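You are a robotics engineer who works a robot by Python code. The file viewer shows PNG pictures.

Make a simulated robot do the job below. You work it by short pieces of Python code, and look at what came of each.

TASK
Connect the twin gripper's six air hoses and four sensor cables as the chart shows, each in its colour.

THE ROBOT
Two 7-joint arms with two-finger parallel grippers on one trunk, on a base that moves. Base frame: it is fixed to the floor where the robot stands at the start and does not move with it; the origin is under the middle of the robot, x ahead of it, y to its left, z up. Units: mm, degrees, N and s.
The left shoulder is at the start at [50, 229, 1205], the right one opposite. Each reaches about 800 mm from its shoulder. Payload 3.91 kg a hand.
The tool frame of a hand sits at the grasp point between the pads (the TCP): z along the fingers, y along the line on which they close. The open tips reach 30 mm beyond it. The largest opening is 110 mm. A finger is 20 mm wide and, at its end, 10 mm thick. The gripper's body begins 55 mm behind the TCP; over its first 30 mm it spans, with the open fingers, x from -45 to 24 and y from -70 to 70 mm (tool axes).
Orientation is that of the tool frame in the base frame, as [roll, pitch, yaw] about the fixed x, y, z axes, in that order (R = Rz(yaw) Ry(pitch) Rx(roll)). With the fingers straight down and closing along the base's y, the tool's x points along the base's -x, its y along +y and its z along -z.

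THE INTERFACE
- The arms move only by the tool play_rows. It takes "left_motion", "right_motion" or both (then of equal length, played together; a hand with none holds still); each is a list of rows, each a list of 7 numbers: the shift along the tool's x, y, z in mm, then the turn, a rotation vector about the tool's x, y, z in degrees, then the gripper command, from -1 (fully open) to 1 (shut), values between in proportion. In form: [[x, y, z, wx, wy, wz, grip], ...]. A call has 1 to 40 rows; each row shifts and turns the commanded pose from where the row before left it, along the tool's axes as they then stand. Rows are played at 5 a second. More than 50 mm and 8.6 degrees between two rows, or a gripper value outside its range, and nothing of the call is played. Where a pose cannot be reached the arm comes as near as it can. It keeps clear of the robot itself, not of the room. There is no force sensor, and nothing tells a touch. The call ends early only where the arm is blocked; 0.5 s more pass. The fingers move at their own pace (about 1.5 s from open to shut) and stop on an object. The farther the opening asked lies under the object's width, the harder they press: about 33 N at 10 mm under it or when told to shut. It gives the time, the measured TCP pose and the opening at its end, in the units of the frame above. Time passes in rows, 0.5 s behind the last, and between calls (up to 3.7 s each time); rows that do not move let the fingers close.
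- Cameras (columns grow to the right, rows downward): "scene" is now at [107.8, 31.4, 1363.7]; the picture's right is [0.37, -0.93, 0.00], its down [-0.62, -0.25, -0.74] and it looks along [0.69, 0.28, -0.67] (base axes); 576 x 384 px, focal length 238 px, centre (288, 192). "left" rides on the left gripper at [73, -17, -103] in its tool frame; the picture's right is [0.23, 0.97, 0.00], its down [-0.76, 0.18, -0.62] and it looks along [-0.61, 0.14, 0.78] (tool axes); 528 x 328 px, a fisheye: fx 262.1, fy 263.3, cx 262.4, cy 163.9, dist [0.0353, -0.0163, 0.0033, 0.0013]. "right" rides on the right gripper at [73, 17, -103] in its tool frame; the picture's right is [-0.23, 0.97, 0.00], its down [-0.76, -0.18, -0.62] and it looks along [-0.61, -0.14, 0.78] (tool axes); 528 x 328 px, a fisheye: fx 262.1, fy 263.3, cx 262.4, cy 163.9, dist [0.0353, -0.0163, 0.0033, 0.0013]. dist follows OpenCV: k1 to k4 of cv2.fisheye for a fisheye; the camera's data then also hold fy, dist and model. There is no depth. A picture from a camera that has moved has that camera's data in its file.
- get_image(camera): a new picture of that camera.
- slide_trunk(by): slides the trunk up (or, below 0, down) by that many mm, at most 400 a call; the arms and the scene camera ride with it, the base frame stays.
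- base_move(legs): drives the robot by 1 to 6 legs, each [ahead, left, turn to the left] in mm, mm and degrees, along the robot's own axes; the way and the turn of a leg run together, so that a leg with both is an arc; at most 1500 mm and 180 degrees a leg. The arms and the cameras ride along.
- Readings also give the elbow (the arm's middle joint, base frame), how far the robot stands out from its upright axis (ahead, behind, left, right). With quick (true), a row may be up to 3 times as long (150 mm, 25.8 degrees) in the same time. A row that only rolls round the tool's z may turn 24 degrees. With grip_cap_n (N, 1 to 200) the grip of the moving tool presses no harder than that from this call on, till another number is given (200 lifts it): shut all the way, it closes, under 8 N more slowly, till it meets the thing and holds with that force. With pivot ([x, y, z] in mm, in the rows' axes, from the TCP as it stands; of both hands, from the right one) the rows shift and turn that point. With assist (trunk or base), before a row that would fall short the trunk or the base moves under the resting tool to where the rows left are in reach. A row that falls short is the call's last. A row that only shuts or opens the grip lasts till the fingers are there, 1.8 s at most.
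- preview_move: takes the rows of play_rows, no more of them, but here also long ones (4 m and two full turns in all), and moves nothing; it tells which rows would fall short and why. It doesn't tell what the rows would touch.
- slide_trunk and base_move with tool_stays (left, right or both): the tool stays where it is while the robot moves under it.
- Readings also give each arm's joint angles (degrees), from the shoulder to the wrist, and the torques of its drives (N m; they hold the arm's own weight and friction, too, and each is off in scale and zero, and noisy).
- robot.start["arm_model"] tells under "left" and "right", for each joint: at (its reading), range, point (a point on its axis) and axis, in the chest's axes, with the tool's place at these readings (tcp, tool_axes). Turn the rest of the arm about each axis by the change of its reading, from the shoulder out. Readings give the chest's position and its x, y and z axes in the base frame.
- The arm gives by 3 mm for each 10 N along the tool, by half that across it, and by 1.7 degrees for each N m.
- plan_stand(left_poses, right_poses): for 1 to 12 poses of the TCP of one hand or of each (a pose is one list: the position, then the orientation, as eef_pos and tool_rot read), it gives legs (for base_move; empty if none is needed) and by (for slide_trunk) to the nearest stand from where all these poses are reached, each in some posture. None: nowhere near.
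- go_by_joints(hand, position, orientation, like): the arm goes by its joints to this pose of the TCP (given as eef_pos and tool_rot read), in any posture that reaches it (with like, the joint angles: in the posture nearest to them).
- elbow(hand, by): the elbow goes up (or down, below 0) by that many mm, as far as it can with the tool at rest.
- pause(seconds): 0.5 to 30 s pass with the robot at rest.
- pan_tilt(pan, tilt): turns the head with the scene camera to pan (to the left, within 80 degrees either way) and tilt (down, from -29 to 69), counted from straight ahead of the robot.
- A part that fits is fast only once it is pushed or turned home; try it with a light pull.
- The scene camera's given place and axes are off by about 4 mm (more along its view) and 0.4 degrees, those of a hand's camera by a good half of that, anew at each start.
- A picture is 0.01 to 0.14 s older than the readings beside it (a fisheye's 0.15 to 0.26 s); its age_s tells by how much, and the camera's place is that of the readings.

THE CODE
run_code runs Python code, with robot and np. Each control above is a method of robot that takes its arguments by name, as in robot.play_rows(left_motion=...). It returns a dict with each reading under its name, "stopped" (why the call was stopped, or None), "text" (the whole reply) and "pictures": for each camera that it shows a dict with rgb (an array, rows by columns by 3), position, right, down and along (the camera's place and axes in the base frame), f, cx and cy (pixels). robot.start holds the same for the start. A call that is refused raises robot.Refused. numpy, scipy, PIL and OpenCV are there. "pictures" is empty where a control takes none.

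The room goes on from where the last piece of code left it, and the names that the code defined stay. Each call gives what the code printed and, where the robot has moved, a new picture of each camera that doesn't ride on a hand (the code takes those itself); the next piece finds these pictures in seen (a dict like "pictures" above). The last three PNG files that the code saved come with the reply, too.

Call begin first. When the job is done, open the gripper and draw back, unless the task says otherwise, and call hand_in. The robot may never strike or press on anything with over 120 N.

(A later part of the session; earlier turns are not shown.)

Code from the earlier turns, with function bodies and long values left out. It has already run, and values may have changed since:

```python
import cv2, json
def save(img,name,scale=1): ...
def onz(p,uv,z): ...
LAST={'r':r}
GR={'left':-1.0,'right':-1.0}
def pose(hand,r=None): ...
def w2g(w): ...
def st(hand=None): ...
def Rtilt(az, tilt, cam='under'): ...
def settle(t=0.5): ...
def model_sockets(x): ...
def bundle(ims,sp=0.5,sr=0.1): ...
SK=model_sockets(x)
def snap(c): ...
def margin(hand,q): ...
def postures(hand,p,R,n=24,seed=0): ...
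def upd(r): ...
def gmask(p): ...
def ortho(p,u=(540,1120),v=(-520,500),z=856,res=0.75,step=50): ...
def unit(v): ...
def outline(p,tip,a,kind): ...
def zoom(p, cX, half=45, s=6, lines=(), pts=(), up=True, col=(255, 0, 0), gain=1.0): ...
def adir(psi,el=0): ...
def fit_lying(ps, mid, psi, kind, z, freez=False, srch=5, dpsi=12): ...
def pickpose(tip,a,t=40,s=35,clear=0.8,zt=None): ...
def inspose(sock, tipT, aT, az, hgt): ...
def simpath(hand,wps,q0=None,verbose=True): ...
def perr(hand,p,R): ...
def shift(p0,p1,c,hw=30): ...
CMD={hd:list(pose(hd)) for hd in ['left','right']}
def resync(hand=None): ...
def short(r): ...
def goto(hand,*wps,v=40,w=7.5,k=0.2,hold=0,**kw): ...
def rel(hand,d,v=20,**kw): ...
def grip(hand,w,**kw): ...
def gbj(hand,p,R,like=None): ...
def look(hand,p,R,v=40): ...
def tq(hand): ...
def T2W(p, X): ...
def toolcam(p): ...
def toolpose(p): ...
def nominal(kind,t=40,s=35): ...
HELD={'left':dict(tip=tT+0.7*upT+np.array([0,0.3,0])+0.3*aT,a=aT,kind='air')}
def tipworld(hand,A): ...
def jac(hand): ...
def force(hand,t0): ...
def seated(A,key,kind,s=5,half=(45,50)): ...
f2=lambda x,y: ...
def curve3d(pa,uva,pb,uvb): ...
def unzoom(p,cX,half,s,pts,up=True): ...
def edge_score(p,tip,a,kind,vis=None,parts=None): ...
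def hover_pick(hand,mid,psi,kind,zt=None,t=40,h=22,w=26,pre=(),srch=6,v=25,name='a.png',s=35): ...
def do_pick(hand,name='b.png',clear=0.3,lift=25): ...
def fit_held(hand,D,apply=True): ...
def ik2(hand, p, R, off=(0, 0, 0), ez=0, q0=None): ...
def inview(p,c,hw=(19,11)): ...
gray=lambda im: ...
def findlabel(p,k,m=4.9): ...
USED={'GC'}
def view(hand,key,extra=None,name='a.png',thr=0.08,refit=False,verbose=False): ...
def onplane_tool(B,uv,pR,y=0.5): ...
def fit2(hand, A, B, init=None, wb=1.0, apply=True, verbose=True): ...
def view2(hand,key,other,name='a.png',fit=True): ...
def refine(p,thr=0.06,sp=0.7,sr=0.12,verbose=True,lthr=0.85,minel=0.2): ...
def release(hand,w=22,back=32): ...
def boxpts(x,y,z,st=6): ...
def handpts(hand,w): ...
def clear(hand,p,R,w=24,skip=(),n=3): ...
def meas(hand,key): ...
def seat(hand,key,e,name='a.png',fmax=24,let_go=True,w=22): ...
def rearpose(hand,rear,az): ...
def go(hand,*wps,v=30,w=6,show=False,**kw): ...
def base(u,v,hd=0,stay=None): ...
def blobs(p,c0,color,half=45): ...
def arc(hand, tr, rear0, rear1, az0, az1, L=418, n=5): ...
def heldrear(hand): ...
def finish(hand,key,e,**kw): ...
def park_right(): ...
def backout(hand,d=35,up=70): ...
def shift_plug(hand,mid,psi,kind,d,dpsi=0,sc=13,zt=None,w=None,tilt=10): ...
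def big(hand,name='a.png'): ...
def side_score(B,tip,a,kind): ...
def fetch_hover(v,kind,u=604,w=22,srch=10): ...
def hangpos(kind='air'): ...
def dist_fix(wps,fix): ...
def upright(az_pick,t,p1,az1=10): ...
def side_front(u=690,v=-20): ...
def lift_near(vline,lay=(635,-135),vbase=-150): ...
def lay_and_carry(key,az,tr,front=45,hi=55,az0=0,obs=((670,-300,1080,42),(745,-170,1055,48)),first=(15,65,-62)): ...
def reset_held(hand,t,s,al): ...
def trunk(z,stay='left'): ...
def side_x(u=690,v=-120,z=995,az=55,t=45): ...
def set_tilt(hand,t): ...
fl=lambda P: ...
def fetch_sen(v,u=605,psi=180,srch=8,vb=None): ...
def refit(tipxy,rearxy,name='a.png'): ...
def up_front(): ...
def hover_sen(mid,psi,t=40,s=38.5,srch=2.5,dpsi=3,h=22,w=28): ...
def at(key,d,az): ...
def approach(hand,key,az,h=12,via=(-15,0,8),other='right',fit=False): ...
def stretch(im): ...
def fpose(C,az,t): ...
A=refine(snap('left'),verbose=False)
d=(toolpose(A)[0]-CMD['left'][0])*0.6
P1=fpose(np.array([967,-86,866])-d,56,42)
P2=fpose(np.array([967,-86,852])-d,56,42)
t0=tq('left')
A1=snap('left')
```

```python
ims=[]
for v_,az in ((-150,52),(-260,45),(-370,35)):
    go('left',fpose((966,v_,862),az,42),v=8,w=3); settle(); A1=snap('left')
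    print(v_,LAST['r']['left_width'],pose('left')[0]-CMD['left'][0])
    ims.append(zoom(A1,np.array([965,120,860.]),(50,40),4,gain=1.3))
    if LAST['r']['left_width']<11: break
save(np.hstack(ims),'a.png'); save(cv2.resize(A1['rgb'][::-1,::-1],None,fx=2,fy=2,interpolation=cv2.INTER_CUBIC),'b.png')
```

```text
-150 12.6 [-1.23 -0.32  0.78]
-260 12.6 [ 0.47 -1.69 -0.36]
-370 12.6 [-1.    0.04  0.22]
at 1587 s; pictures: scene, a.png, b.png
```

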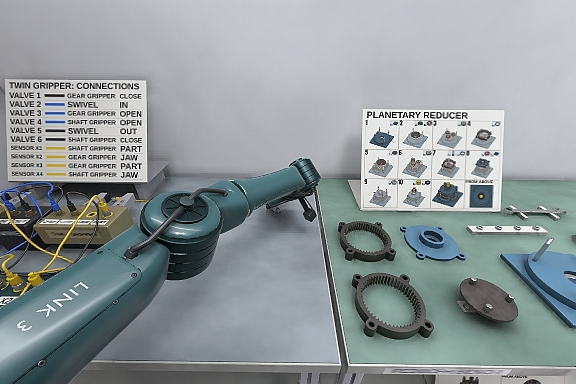

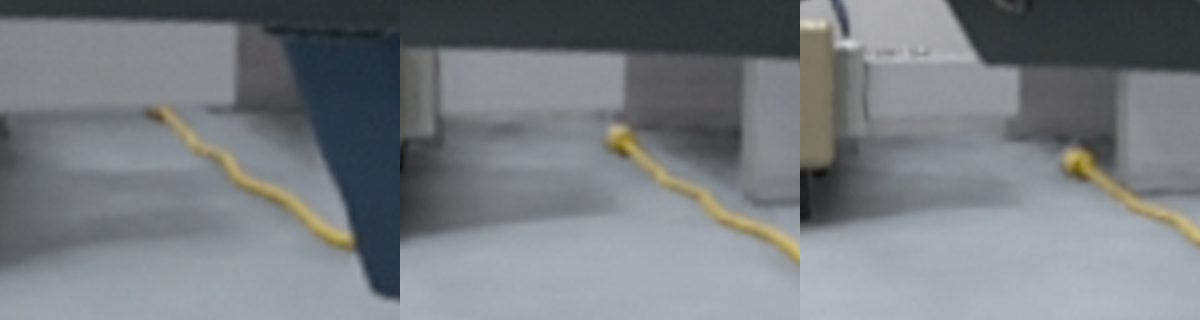

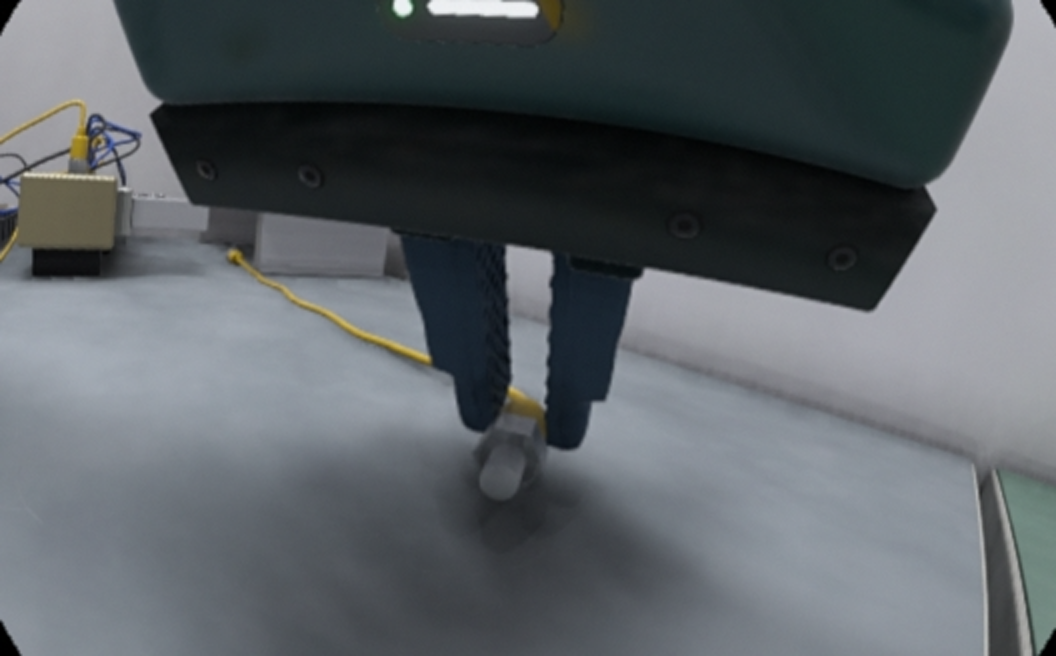

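```python
go('left',fpose((945,-455,885),22,42),fpose((885,-530,925),12,42),v=8,w=3,show=True); settle(); A1=snap('left'); S=snap('scene')
print(LAST['r']['left_width'])
go('left',fpose((770,-450,915),15,42),fpose((690,-385,890),18,42),v=12,w=3,show=True); settle()
save(np.hstack([zoom(A1,np.array([965,-20,860.]),(60,40),5,gain=1.3),zoom(snap('scene'),np.array([965,-20,860.]),(60,40),5)]),'a.png'); st('left')
```

```text
[ 933. -460.  915.] q [  89.  -19. -109.   29. -116.   69. -100.] err 0.0 elb [ 596. -306. 1100.] wr [ 815. -508. 1056.]
[ 872. -533.  955.] q [  96.  -19. -106.   47. -115.   73.  -95.] err 0.0 elb [ 597. -303. 1138.] wr [ 748. -559. 1096.]
12.6
[ 757. -453.  945.] q [ 103.    1. -108.   95. -118.   86.  -67.] err 0.0 elb [ 613. -200. 1176.] wr [ 634. -486. 1086.]
[ 677. -389.  920.] q [ 103.    9. -111.  118. -121.   93.  -50.] err 0.0 elb [ 612. -156. 1175.] wr [ 556. -428. 1061.]
left p [ 677.25 -389.35  919.5 ] z [ 0.64  0.21 -0.74] x [-0.7  -0.23 -0.67] w 12.6 elb [ 611.75 -158.8  1178.8 ] q [104.2, 8.5, -111.8, 118.1, -120.4, 92.5, -49.8]
at 1598 s; pictures: scene, a.png
```

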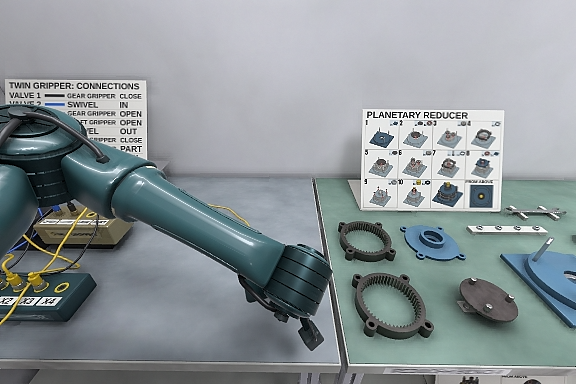

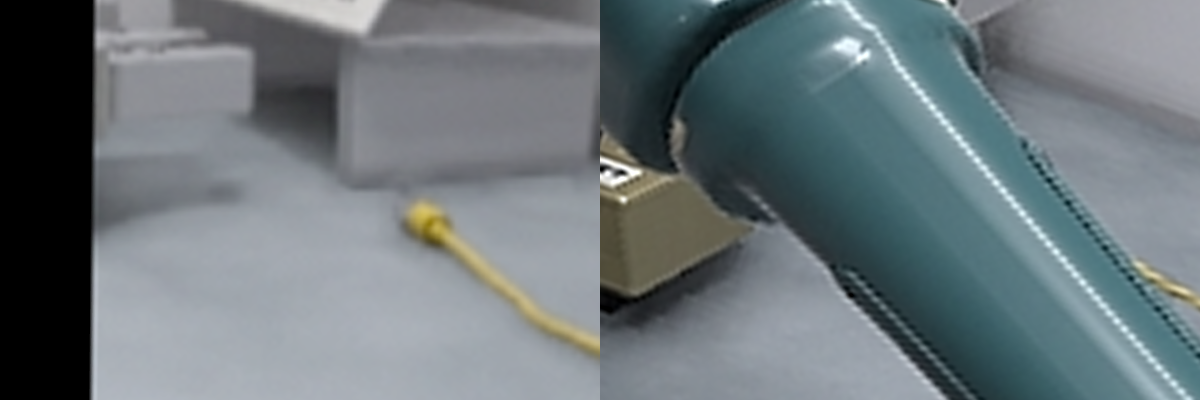

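```python
go('left',fpose((680,-375,862),22,42),v=8); settle(); t0=tq('left'); go('left',fpose((680,-375,851.5),22,42),v=4); settle(); print(force('left',t0))
grip('left',34); rel('left',[0,0,70],v=12)
GR['left']=w2g(44)
go('left',(np.array([690,-365,1000.]),Rtilt(22,10)),(np.array([700,-360,960.]),Rtilt(22,-36)),show=True); settle()
A=snap('left'); save(ortho(A,(600,780),(-460,-280),857,0.3,20),'a.png')
```

```text
[ 0.74  0.3  -0.06]
[ 690. -365. 1000.] q [103.  23. -91. 104. -87.  94. -77.] err 0.0 elb [ 595.  -84. 1176.] wr [ 659. -377. 1187.]
[ 700. -360.  960.] q [  85.   21.  -82.   74.  -61.  103. -100.] err 0.0 elb [ 605.  -94. 1089.] wr [ 803. -318. 1114.]
at 1607 s; pictures: scene, a.png
```

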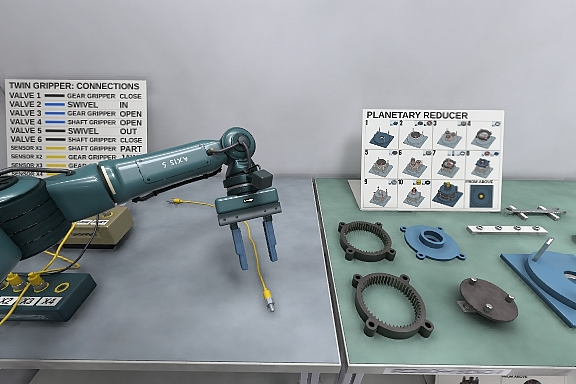

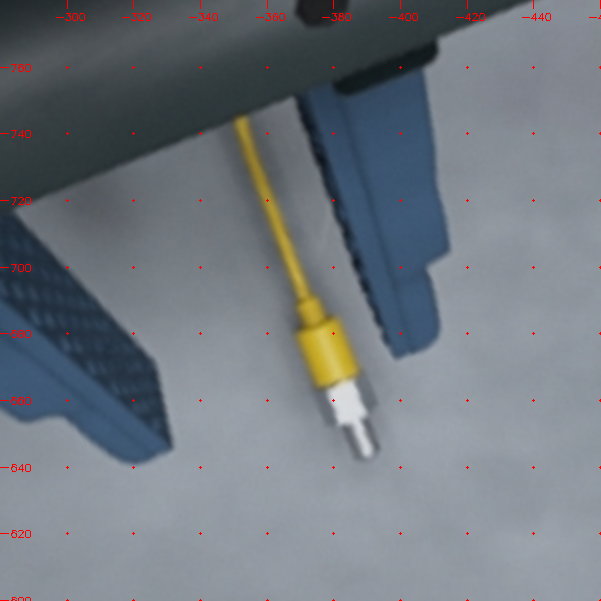

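```python
hover_sen((665.5,-381.6),-159.3,t=41,s=39.5,dpsi=1.5)
```

```text
[(39.1, 'body', 'table'), (82.3, 'wrist', 'table')]
plug [ 665.71 -381.21 -158.32] score 18.5 refined False true-cmd [-1.24 -0.55 -0.46]
at 1608 s; pictures: scene, a.png
```

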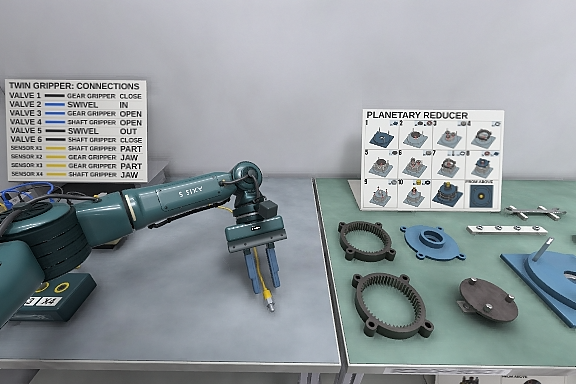

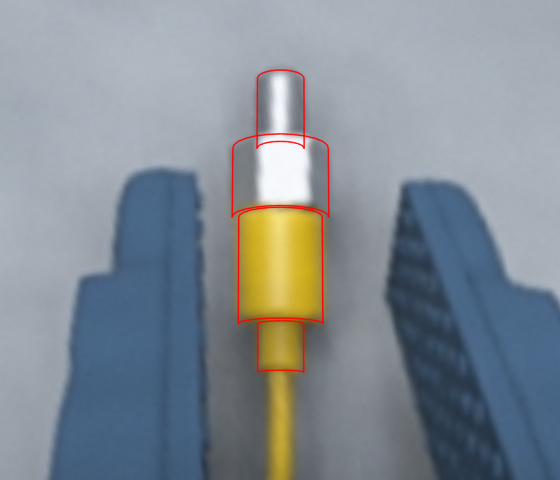

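```python
do_pick('left',clear=-1.0,name='a.png')
assert 11.5<LAST['r']['left_width']<14
go('left',*upright(22,41,(740,-330,1170),az1=35),v=20,w=5,show=True)
trunk(1200); upd(robot.pan_tilt(pan=0,tilt=32))
go('left',(np.array([800,-260,1290.]),Rtilt(35,49)),(np.array([790,-265,1385.]),Rtilt(30,49)),v=9,w=3,show=True); settle(2)
go('left',(np.array([740,-285,1385.]),Rtilt(0,49)),v=5,w=2.5,show=True)
base(190,-275,stay='left')
go('left',(np.array([585,-285,1362.]),Rtilt(0,49)),v=6)
for i in range(4): settle(2); snap('scene')
A=snap('left'); fit_held('left',A,apply=False)
S,B,g=hangpos(); print(g)
```

```text
F down [0.31 0.04 0.63]
width 12.7 12.7
held: along, side, lean [0.11 0.54 0.18] 10.7
[ 693. -365.  974.] q [  88.   20.  -85.   72.  -53.  103. -101.] err 0.0 elb [ 606.  -98. 1102.] wr [ 809. -319. 1118.]
[ 705. -357. 1023.] q [ 99.  23. -86.  84. -64.  99. -91.] err 0.0 elb [ 597.  -82. 1156.] wr [ 759. -331. 1203.]
[ 716. -348. 1072.] q [109.  23. -87.  91. -76. 100. -82.] err 0.0 elb [ 585.  -84. 1207.] wr [ 705. -354. 1262.]
[ 728. -339. 1121.] q [118.  20. -91.  96. -88. 103. -76.] err 0.0 elb [ 570.  -98. 1252.] wr [ 656. -383. 1291.]
[ 740. -330. 1170.] q [ 126.   16.  -97.   99. -101.  108.  -72.] err 0.0 elb [ 554. -120. 1289.] wr [ 622. -412. 1295.]
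[ 800. -260. 1290.] q [ 134.   22. -109.   90.  -99.   95.  -86.] err 0.0 elb [ 525.  -87. 1398.] wr [ 682. -342. 1415.]
[ 790. -265. 1385.] q [ 140.   20. -103.   79.  -95.   98. -102.] err 0.0 elb [ 503.  -99. 1424.] wr [ 666. -337. 1510.]
[ 740. -285. 1385.] q [ 140.   34.  -94.   97.  -89.   87. -118.] err 0.0 elb [ 480.  -29. 1404.] wr [ 597. -285. 1510.]
base [ 191.51 -267.85] 0.5999999999999979 [580.0, 295.0, 302.0, 598.0]
held: along, side, lean [0.31 0.45 0.48] 10.1
[ 647.07 -280.36  877.98]
at 1654 s; pictures: scene, a.png, b.png
```

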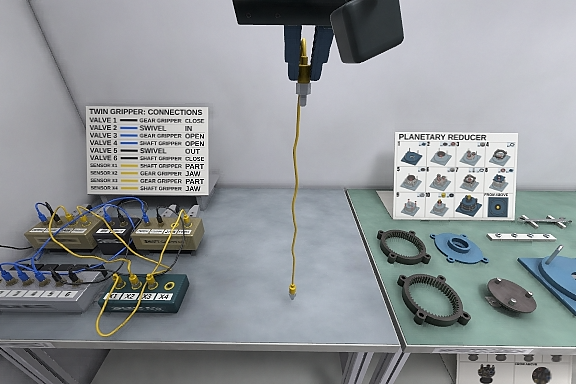

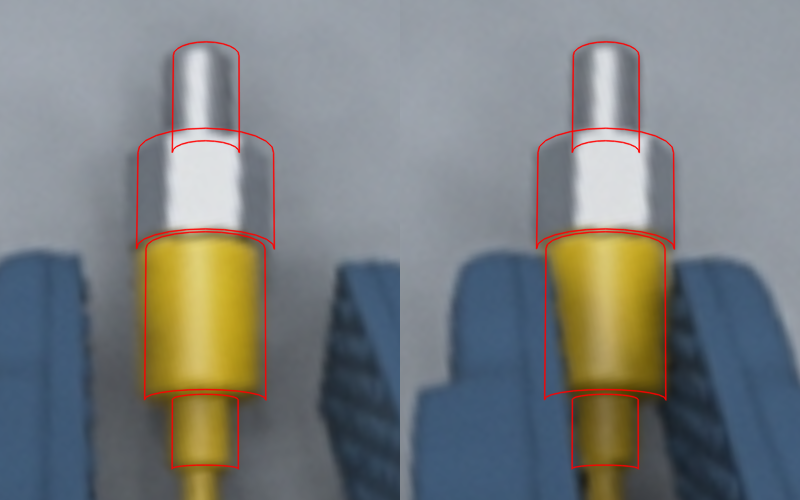

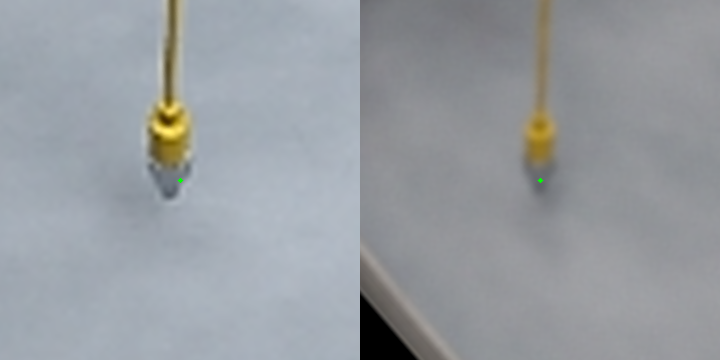

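```python
lay_and_carry('SJ',5,(670,-235,857),front=15,hi=72,obs=((640,-420,1080,40),(770,-170,1055,46)),first=(25,60,-62))
go('left',at('SJ',(-10,2,48),5),v=8); settle()
e=view2('left','SJ','right',fit=False); big('left','big.png'); print(fit2('left',LAST['A'],LAST['B'],apply=False)); save(np.hstack([LAST['A']['rgb'][::-1,::-1],LAST['B']['rgb'][::-1,::-1]]),'b.png')
print(clear('left',*at('SJ',(0,0,-12),4),22,n=4))
```

```text
tip-socket [-9.1   0.73 45.46] axis [ 0.   -0.01 -1.  ] true-cmd [ 0.56 -0.96 -2.18] 4 0 marks
fit2 along,side,across,lean,pitch [ 0.61  0.56 -0.94 -0.52  3.58] -> tool tilt 52.6 tip [25.57  0.39 51.34]
(array([25.57,  0.39, 51.34]), array([ 0.79, -0.01,  0.61]))
[(6.9, 'finger', 'plugSP'), (9.0, 'finger', 'plugSC'), (12.5, 'finger', 'shaft'), (34.6, 'camera', 'plugX3')]
at 1675 s; pictures: scene, a.png, big.png, b.png
```

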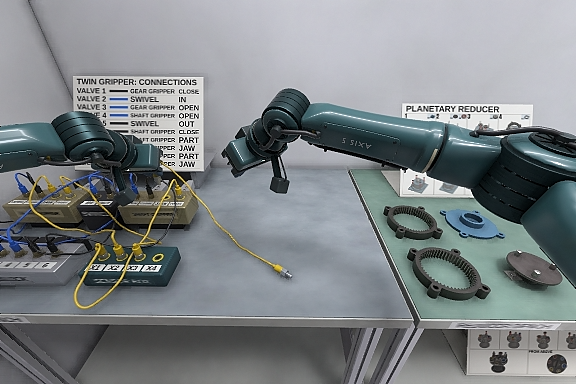

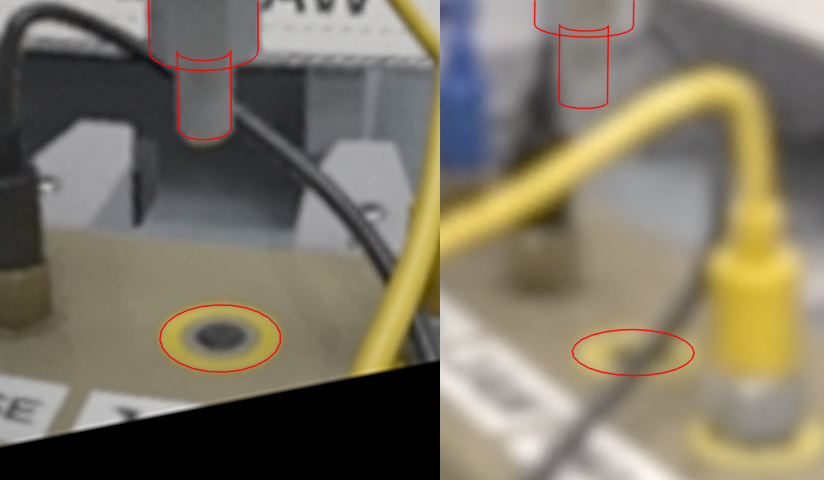

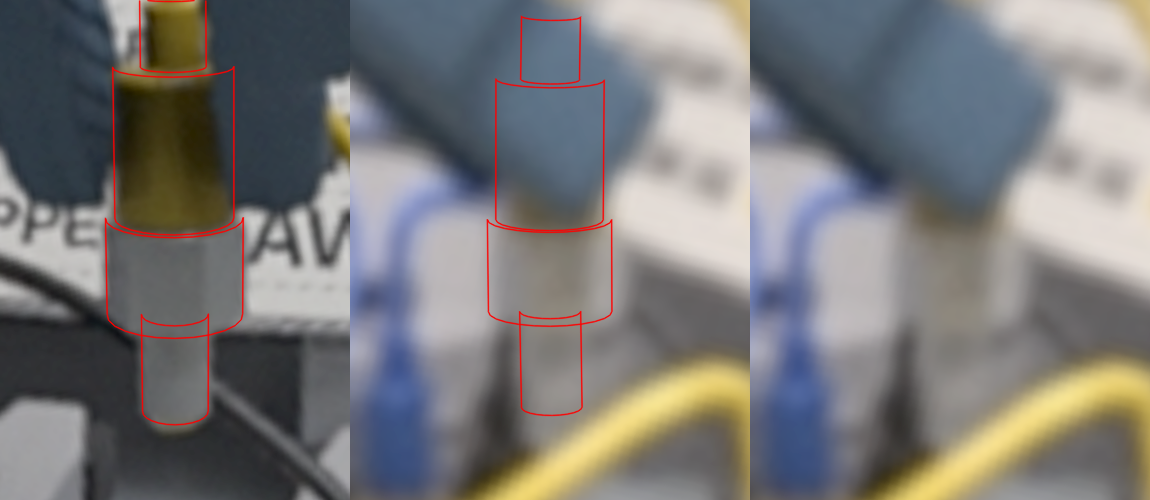

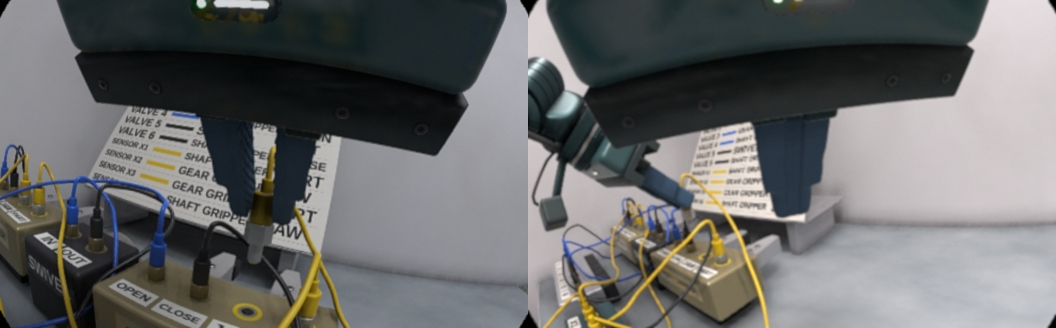

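```python
H=HELD['left']; a=H['a']; up=np.array([a[2],0,-a[0]]); H['tip']=H['tip']-0.7*up+0.5*a; set_tilt('left',50.5)
go('left',at('SJ',(-8,2,10),3),at('SJ',(0,0.6,9.5),3),v=6,w=3); settle()
e=view2('left','SJ','right',fit=False); big('left','big.png')
```

```text
tip-socket [ 1.29 -1.09  9.16] axis [-0.   -0.01 -1.  ] true-cmd [ 1.15 -1.28 -0.13] 4 0 marks
at 1678 s; pictures: scene, a.png, big.png
```

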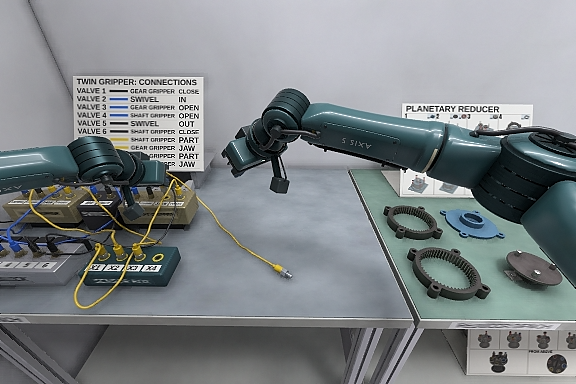

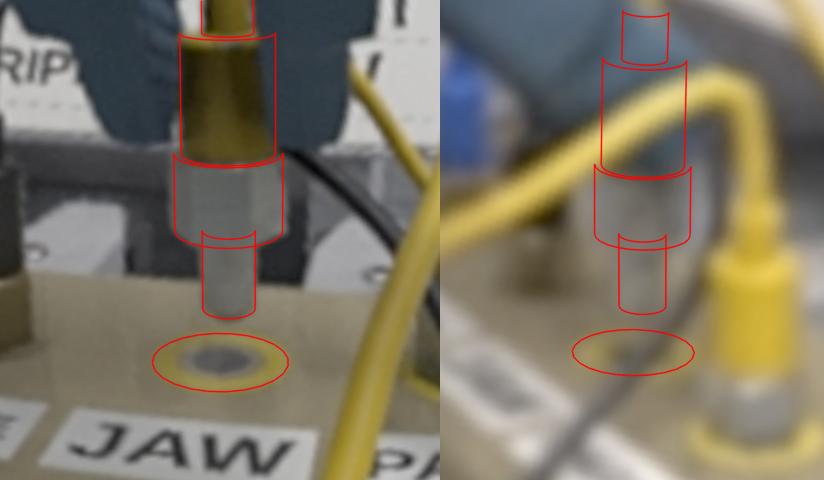

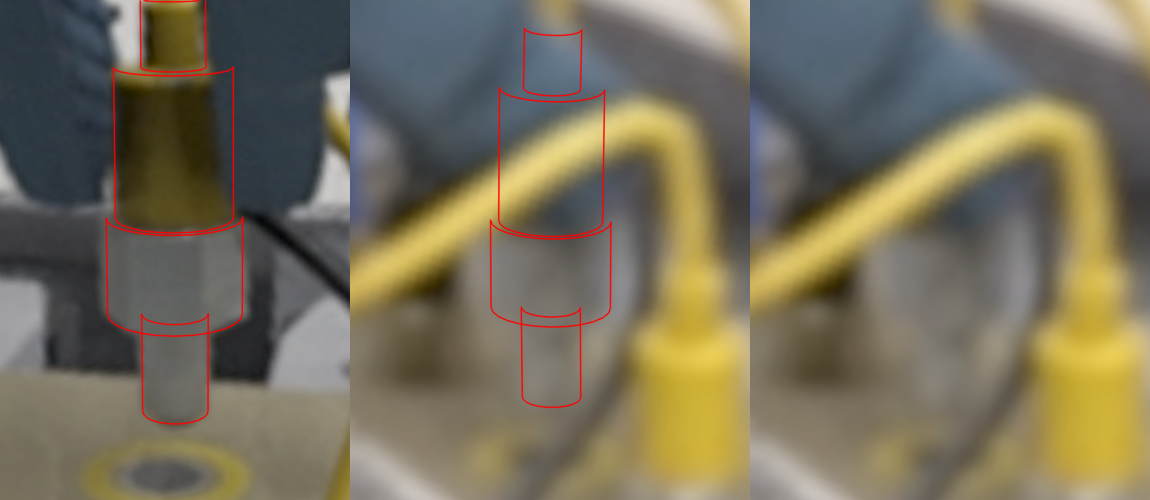

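```python
ok=seat('left','SJ',e*[.7,.7,1],w=18); print(ok)
```

```text
above [-1.03  0.14  3.78] 4
above [0.66 0.09 4.2 ] 4
entered [ 0.48 -0.04 -4.96] F [-0.88  0.43  3.89] 2
push [ 1.02  0.79 -8.78] give 5.8 F [0.73 1.34 8.17] 0
push [ 0.64 -0.31 -8.82] give 10.5 F [ 1.76  1.55 12.11] 0
push [  1.58  -0.68 -13.54] give 9.8 F [ 0.61  1.75 13.35] 0
push [  0.98  -0.56 -13.36] give 12.8 F [ 1.99  1.96 16.06] 0
held: along, side, lean [-1.26  0.8  -0.57] 6.7
pull [ -0.2   -0.35 -14.23] give -3.1 F [ 2.63 -0.56 -2.46] 0
SEATED SJ 3
True
at 1691 s; pictures: scene, a.png
```

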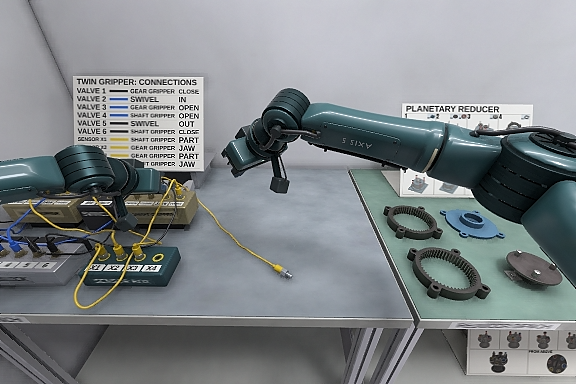

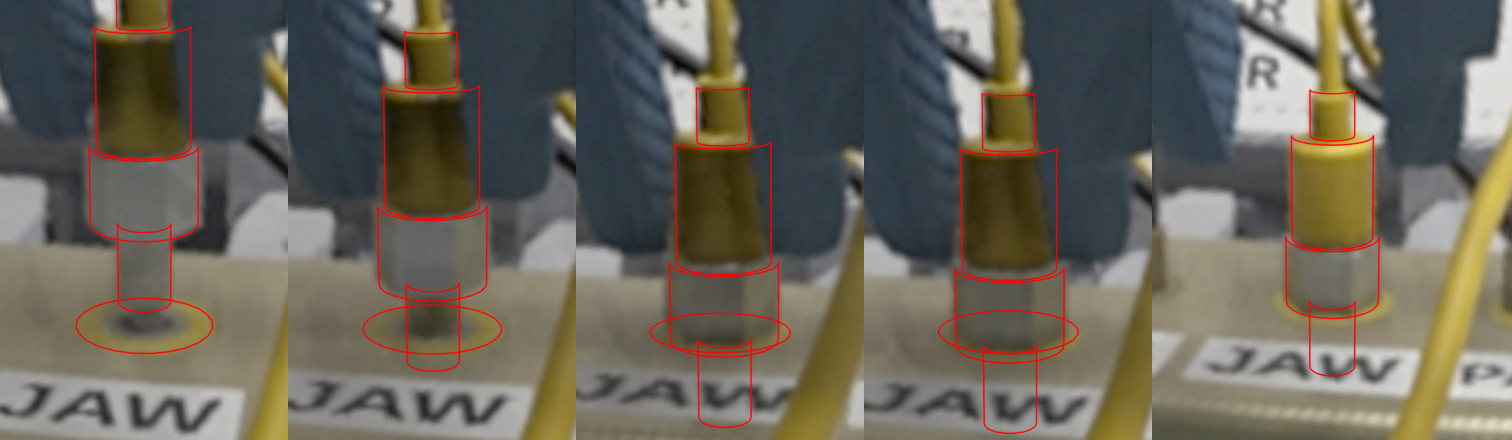

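```python
p,R=CMD['left']; go('left',(p-R[:,2]*25,R),(p-R[:,2]*25+[0,0,70],R),v=14)
go('right',(np.array([680,-350,1080.]),Rtilt(42,40)),(np.array([540,-580,1090.]),Rtilt(10,15)))
S=snap('scene'); P=[onz(S,q,857) for q in ((292,277),(273,266))]; print(P)
a=unit(P[0]-P[1]); psi=np.degrees(np.arctan2(a[1],a[0])); mid=(P[0]+P[1])/2; print(psi,mid)
GR['left']=w2g(44)
go('left',(np.array([730,-50,1100.]),Rtilt(20,35)),(np.array([680,-160,1040.]),Rtilt(40,-8)),(np.array([mid[0]+8,mid[1]+18,945.]),Rtilt(psi+180,-36)),show=True)
settle(); A=snap('left')
save(ortho(A,(580,760),(-350,-170),857,0.3,20),'a.png')
```

```text
[array([ 645.67, -275.52,  857.  ]), array([ 675.1, -232.8,  857. ])]
-124.56376967622293 [ 660.39 -254.16  857.  ]
[ 730.  -50. 1100.] q [ 124.   41. -107.  101.  -99.   83. -102.] err 0.0 elb [ 444.  150. 1241.] wr [ 628.  -87. 1256.]
[ 680. -160. 1040.] q [ 111.   27. -100.   82.  -64.   92.  -87.] err 0.0 elb [ 504.   84. 1208.] wr [ 700. -143. 1228.]
[ 668. -236.  945.] q [ 93.  25. -96.  76. -51.  77. -80.] err 0.0 elb [ 526.   74. 1121.] wr [ 732. -144. 1099.]
at 1702 s; pictures: scene, a.png
```

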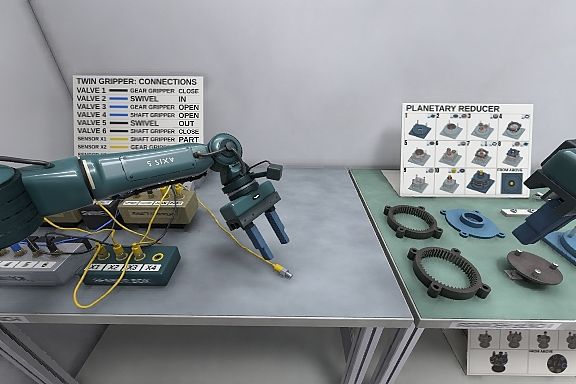

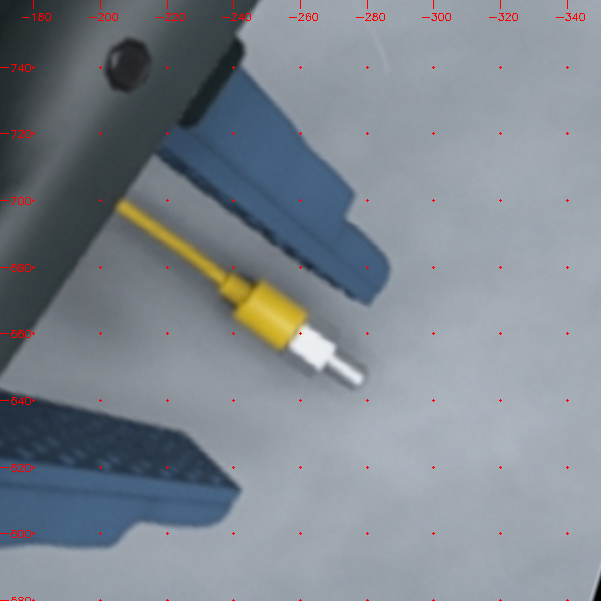

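```python
hover_sen((659.7,-259.5),-125.5,t=39,s=39,dpsi=1.5)
```

```text
[(42.3, 'body', 'table'), (86.5, 'wrist', 'table')]
plug [ 660.97 -259.99 -122.67] score 17.6 refined False true-cmd [ 0.36 -1.27 -0.02]
at 1703 s; pictures: scene, a.png
```

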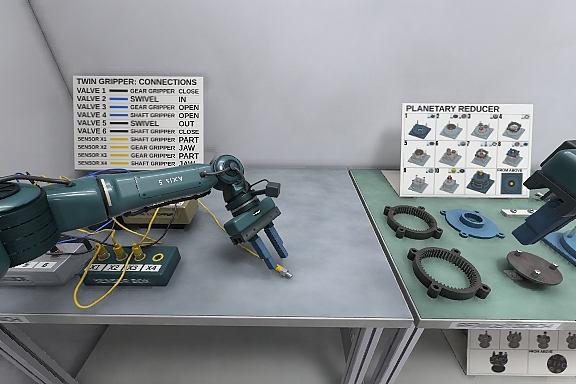

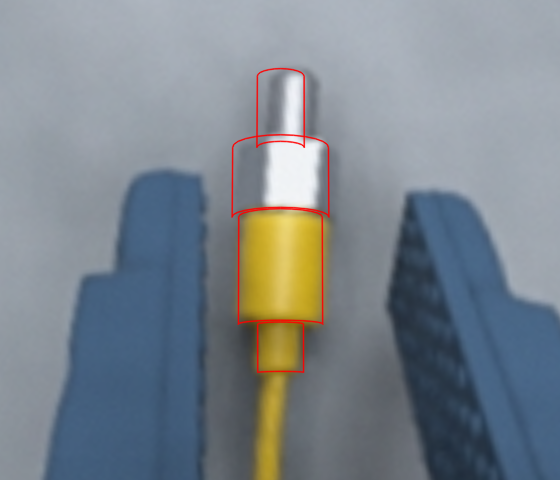

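```python
refit((294,79),(277,372),name='b.png'); do_pick('left',clear=-1.0,name='c.png')
assert 11.5<LAST['r']['left_width']<14
wps=upright(55,39,(670,-170,1070),az1=15); print(dist_fix(wps,SK['SJ']+[0,0,38]))
go('left',*wps,v=18,w=5)
base(150,-268,stay='left')
go('left',at('X4',(0,-40,90),10),at('X4',(0,0,45),6),v=12,w=4,show=True)
GR['right']=w2g(2)
go('right',(np.array([620,-400,1060.]),Rtilt(42,42)),(np.array([670,-175,1000.]),Rtilt(52,44)),show=True); settle()
e=view2('left','X4','right',fit=False); big('left','big.png'); print(fit2('left',LAST['A'],LAST['B'],apply=False)); save(np.hstack([LAST['A']['rgb'][::-1,::-1],LAST['B']['rgb'][::-1,::-1]]),'b.png')
```

```text
clicked [ 660.78 -258.6 ] -125.97292902031856 fit [ 660.31 -259.32 -126.14] 17.78951697621107
F down [0.36 0.13 0.45]
width 12.7 12.7
held: along, side, lean [-0.4   0.59  0.35] 10.6
[326, 305, 288, 279, 278]
base [ 145.02 -273.74] 0.6999999999999993 [556.0, 295.0, 400.0, 592.0]
[ 644.  -40. 1031.] q [ 128.   51. -124.  127. -127.   69.  -86.] err 0.0 elb [ 362.  192. 1225.] wr [ 499.  -65. 1150.]
[644.   1. 986.] q [ 125.   61. -130.  128. -137.   60.  -92.] err 0.0 elb [ 333.  224. 1188.] wr [ 497.  -14. 1105.]
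[ 620. -400. 1060.] q [ 101.   56.  -84.  120.  -95.   62. -154.] err 0.0 elb [ 385. -745. 1145.] wr [ 525. -485. 1201.]
[ 670. -175. 1000.] q [  94.   17.  -89.   93. -108.   53. -148.] err 0.0 elb [ 501. -566. 1126.] wr [ 589. -279. 1137.]
tip-socket [-0.3  -0.12 44.05] axis [ 0. -0. -1.] true-cmd [-0.58 -0.16 -0.91] 3 2 marks
fit2 along,side,across,lean,pitch [ 1.01  0.37  0.53 -0.01  4.35] -> tool tilt 55.3 tip [26.84  0.37 48.37]
(array([26.84,  0.37, 48.37]), array([ 0.82, -0.  ,  0.57]))
at 1723 s; pictures: scene, a.png, big.png, b.png
```

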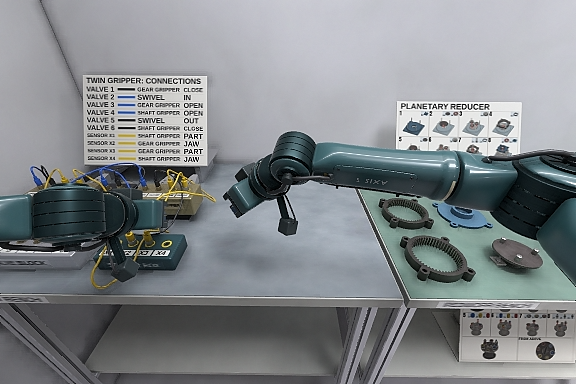

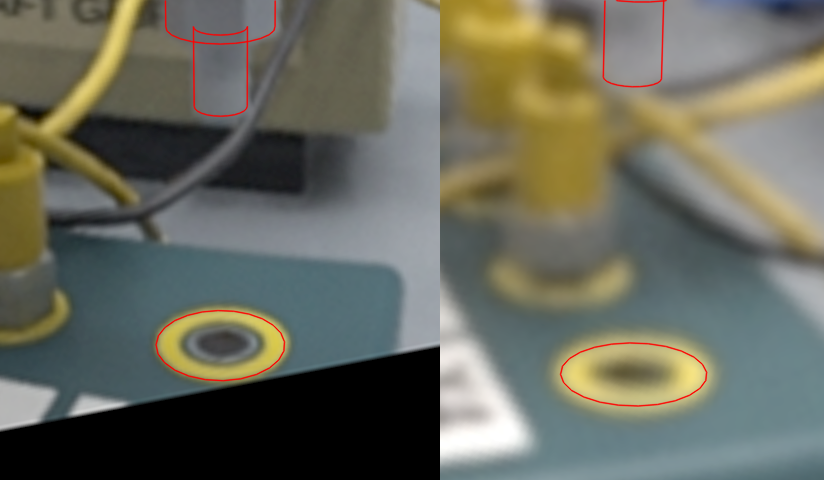

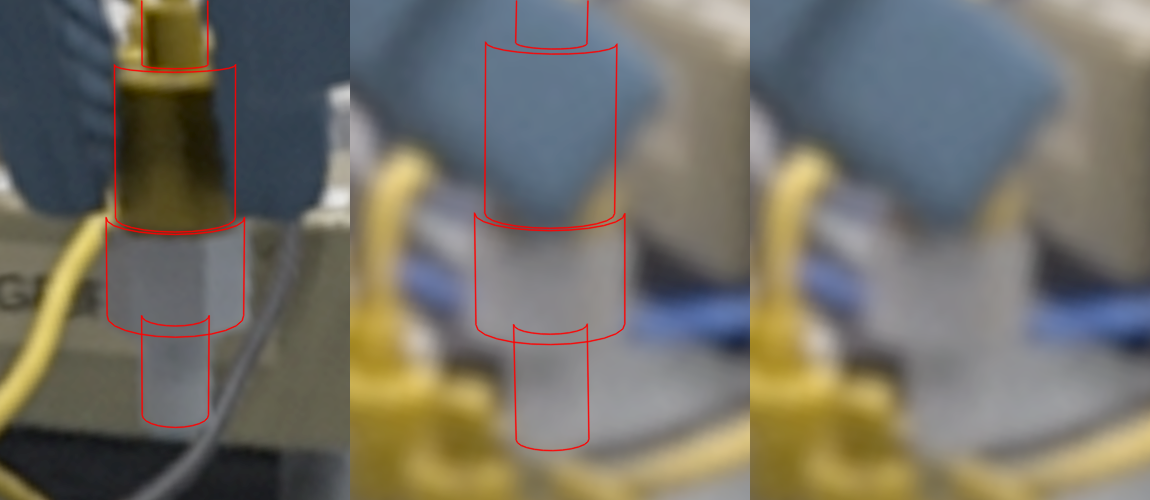

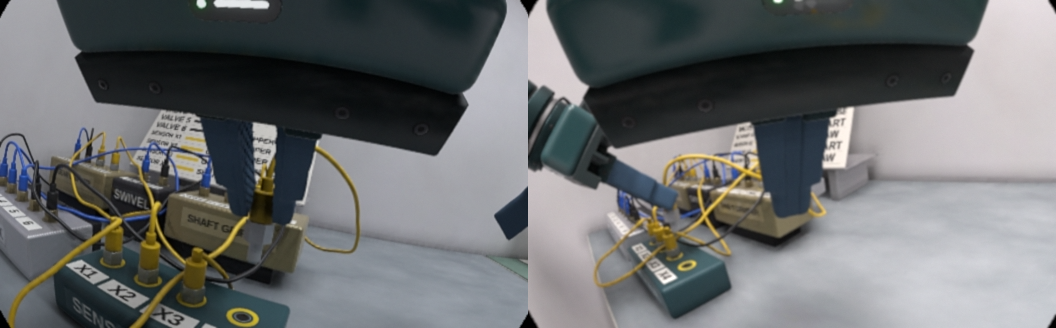

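```python
set_tilt('left',52.5)
go('left',at('X4',(0,0,10),6),v=7,w=3); settle()
e=view2('left','X4','right',fit=False); big('left','big.png'); print(fit2('left',LAST['A'],LAST['B'],apply=False)); print(clear('left',*at('X4',(0,0,-12),6),22,n=3))
```

```text
tip-socket [-1.4  -0.25  8.43] axis [-0. -0. -1.] true-cmd [-0.91 -0.14 -1.4 ] 3 0 marks
fit2 along,side,across,lean,pitch [ 1.47  0.53 -0.77 -0.25  1.96] -> tool tilt 54.5 tip [25.98  0.45 50.24]
(array([25.98,  0.45, 50.24]), array([ 0.81, -0.  ,  0.58]))
[(8.9, 'finger', 'plugX3'), (10.9, 'finger', 'sbox'), (44.4, 'finger', 'plugX2')]
at 1725 s; pictures: scene, a.png, big.png
```

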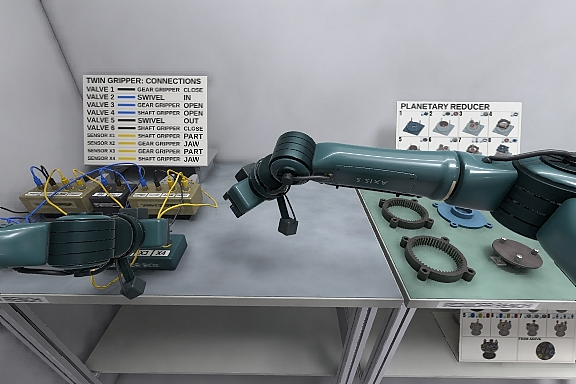

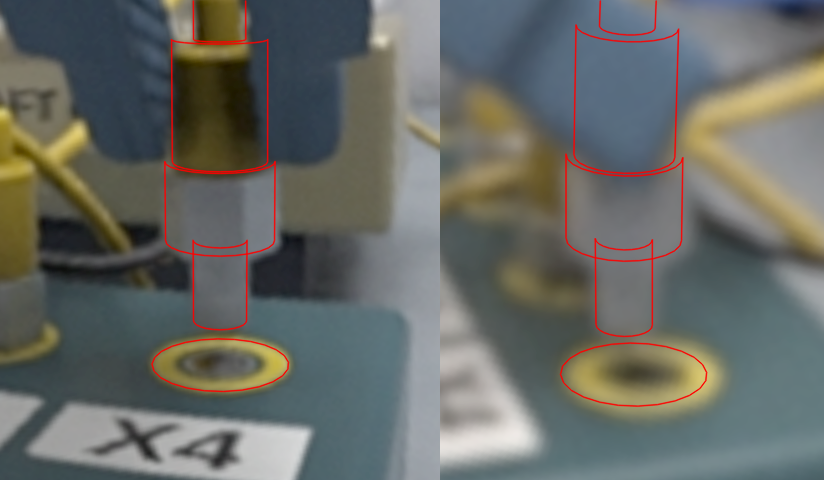

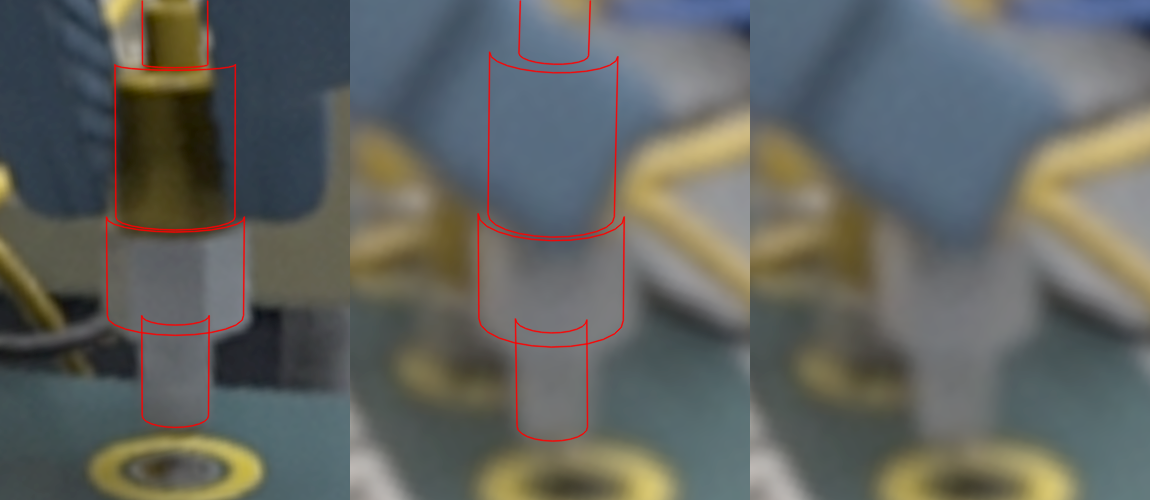

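```python
ok=seat('left','X4',e*[.7,.7,1],w=19); print(ok, sorted(USED), len(USED))
```

```text
above [-0.46 -0.14  4.25] 3
entered [ 0.39  0.33 -4.88] F [-0.99  0.63  3.79] 3
push [ 0.79  0.26 -7.31] give 7.2 F [-1.98  1.86 12.3 ] 3
push [  1.24   0.04 -11.55] give 7.9 F [-1.18  3.29 12.  ] 3
push [  1.97  -0.12 -11.43] give 11.7 F [-0.43  2.5  18.26] 2
held: along, side, lean [0.52 0.53 1.62] 6.5
pull [  0.66   0.23 -11.73] give -2.4 F [ 0.41 -0.04 -5.7 ] 3
SEATED X4 3
True ['GC', 'GJ', 'GO', 'GP', 'SC', 'SJ', 'SO', 'SP', 'V1', 'V2', 'V3', 'V4', 'V5', 'V6', 'WI', 'WO', 'X1', 'X2', 'X3', 'X4'] 20
at 1737 s; pictures: scene, a.png
```

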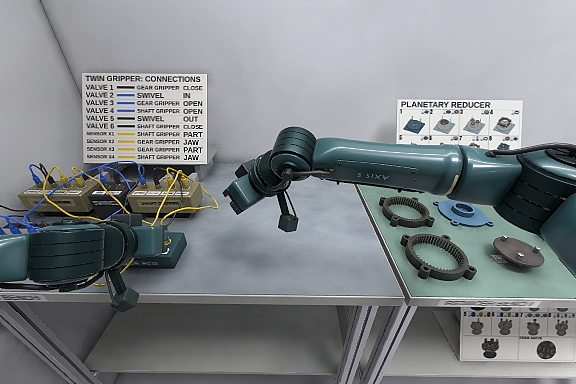

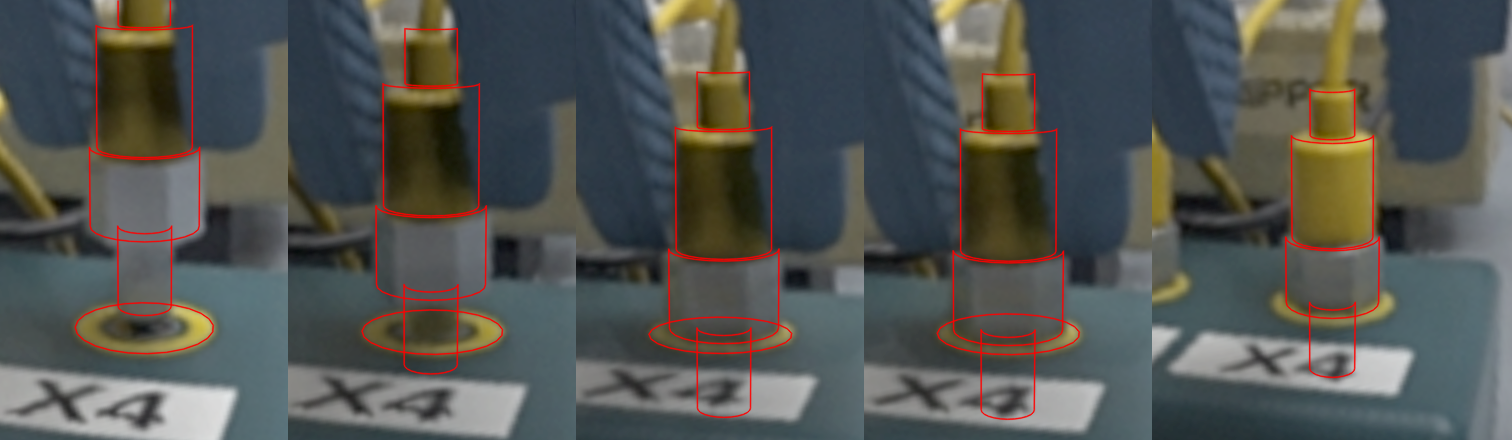

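```python
p,R=CMD['left']; go('left',(p-R[:,2]*15+[0,0,6],R),(p-R[:,2]*15+[0,0,70],R),v=12)
go('right',(np.array([600,-400,1080.]),Rtilt(40,38)),(np.array([480,-600,1100.]),Rtilt(5,12)))
base(160,-165,stay='left')
GR['left']=w2g(100)
groups=[((615,62,1000),5,['X1','X2','X3','X4']),((620,255,1010),6,['V4','V5','V6']),((620,355,1010),12,['V1','V2','V3']),((770,345,1055),14,['GO','GC','GJ','GP']),((770,215,1055),8,['WI','WO']),((770,70,1055),5,['SO','SC','SJ','SP'])]
PIC={}
for p_,az,keys in groups:
    if p_[0]>700 and CMD['left'][0][0]<700: go('left',(CMD['left'][0]+[0,0,50],CMD['left'][1]))
    go('left',(np.array(p_,float),Rtilt(az,40)),v=20); settle(); A=refine(snap('left'),thr=0.1,verbose=False); print(keys,len(A.get('marks',[])))
    for k_ in keys: PIC[k_]=A
def tile(k_):
    kind='sen' if k_[0]=='X' or k_ in('GJ','GP','SJ','SP') else 'air'
    A=PIC[k_]; d=np.linalg.norm(A['position']-SK[k_]); s=d/40.
    im=zoom(A,SK[k_]+[0,0,14],(130/s,170/s),s,outline(A,SK[k_]-[0,0,12],np.array([0,0,-1.]),kind)[2:],gain=1.3)
    im=cv2.resize(im,(260,340)); cv2.putText(im,k_,(5,25),0,0.9,(255,0,0),2); return im
save(np.vstack([np.hstack([tile(k_) for k_ in ('V1','V2','V3','V4','V5')]),np.hstack([tile(k_) for k_ in ('V6','X1','X2','X3','X4')])]),'a.png')
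save(np.vstack([np.hstack([tile(k_) for k_ in ('GO','GC','GJ','GP','WI')]),np.hstack([tile(k_) for k_ in ('WO','SO','SC','SJ','SP')])]),'b.png')
```

```text
base [ 163.56 -163.83] 0.29999999999999716 [477.0, 295.0, 499.0, 594.0]
['X1', 'X2', 'X3', 'X4'] 8
['V4', 'V5', 'V6'] 4
['V1', 'V2', 'V3'] 0
['GO', 'GC', 'GJ', 'GP'] 0
['WI', 'WO'] 3
['SO', 'SC', 'SJ', 'SP'] 4
at 1761 s; pictures: scene, a.png, b.png
```

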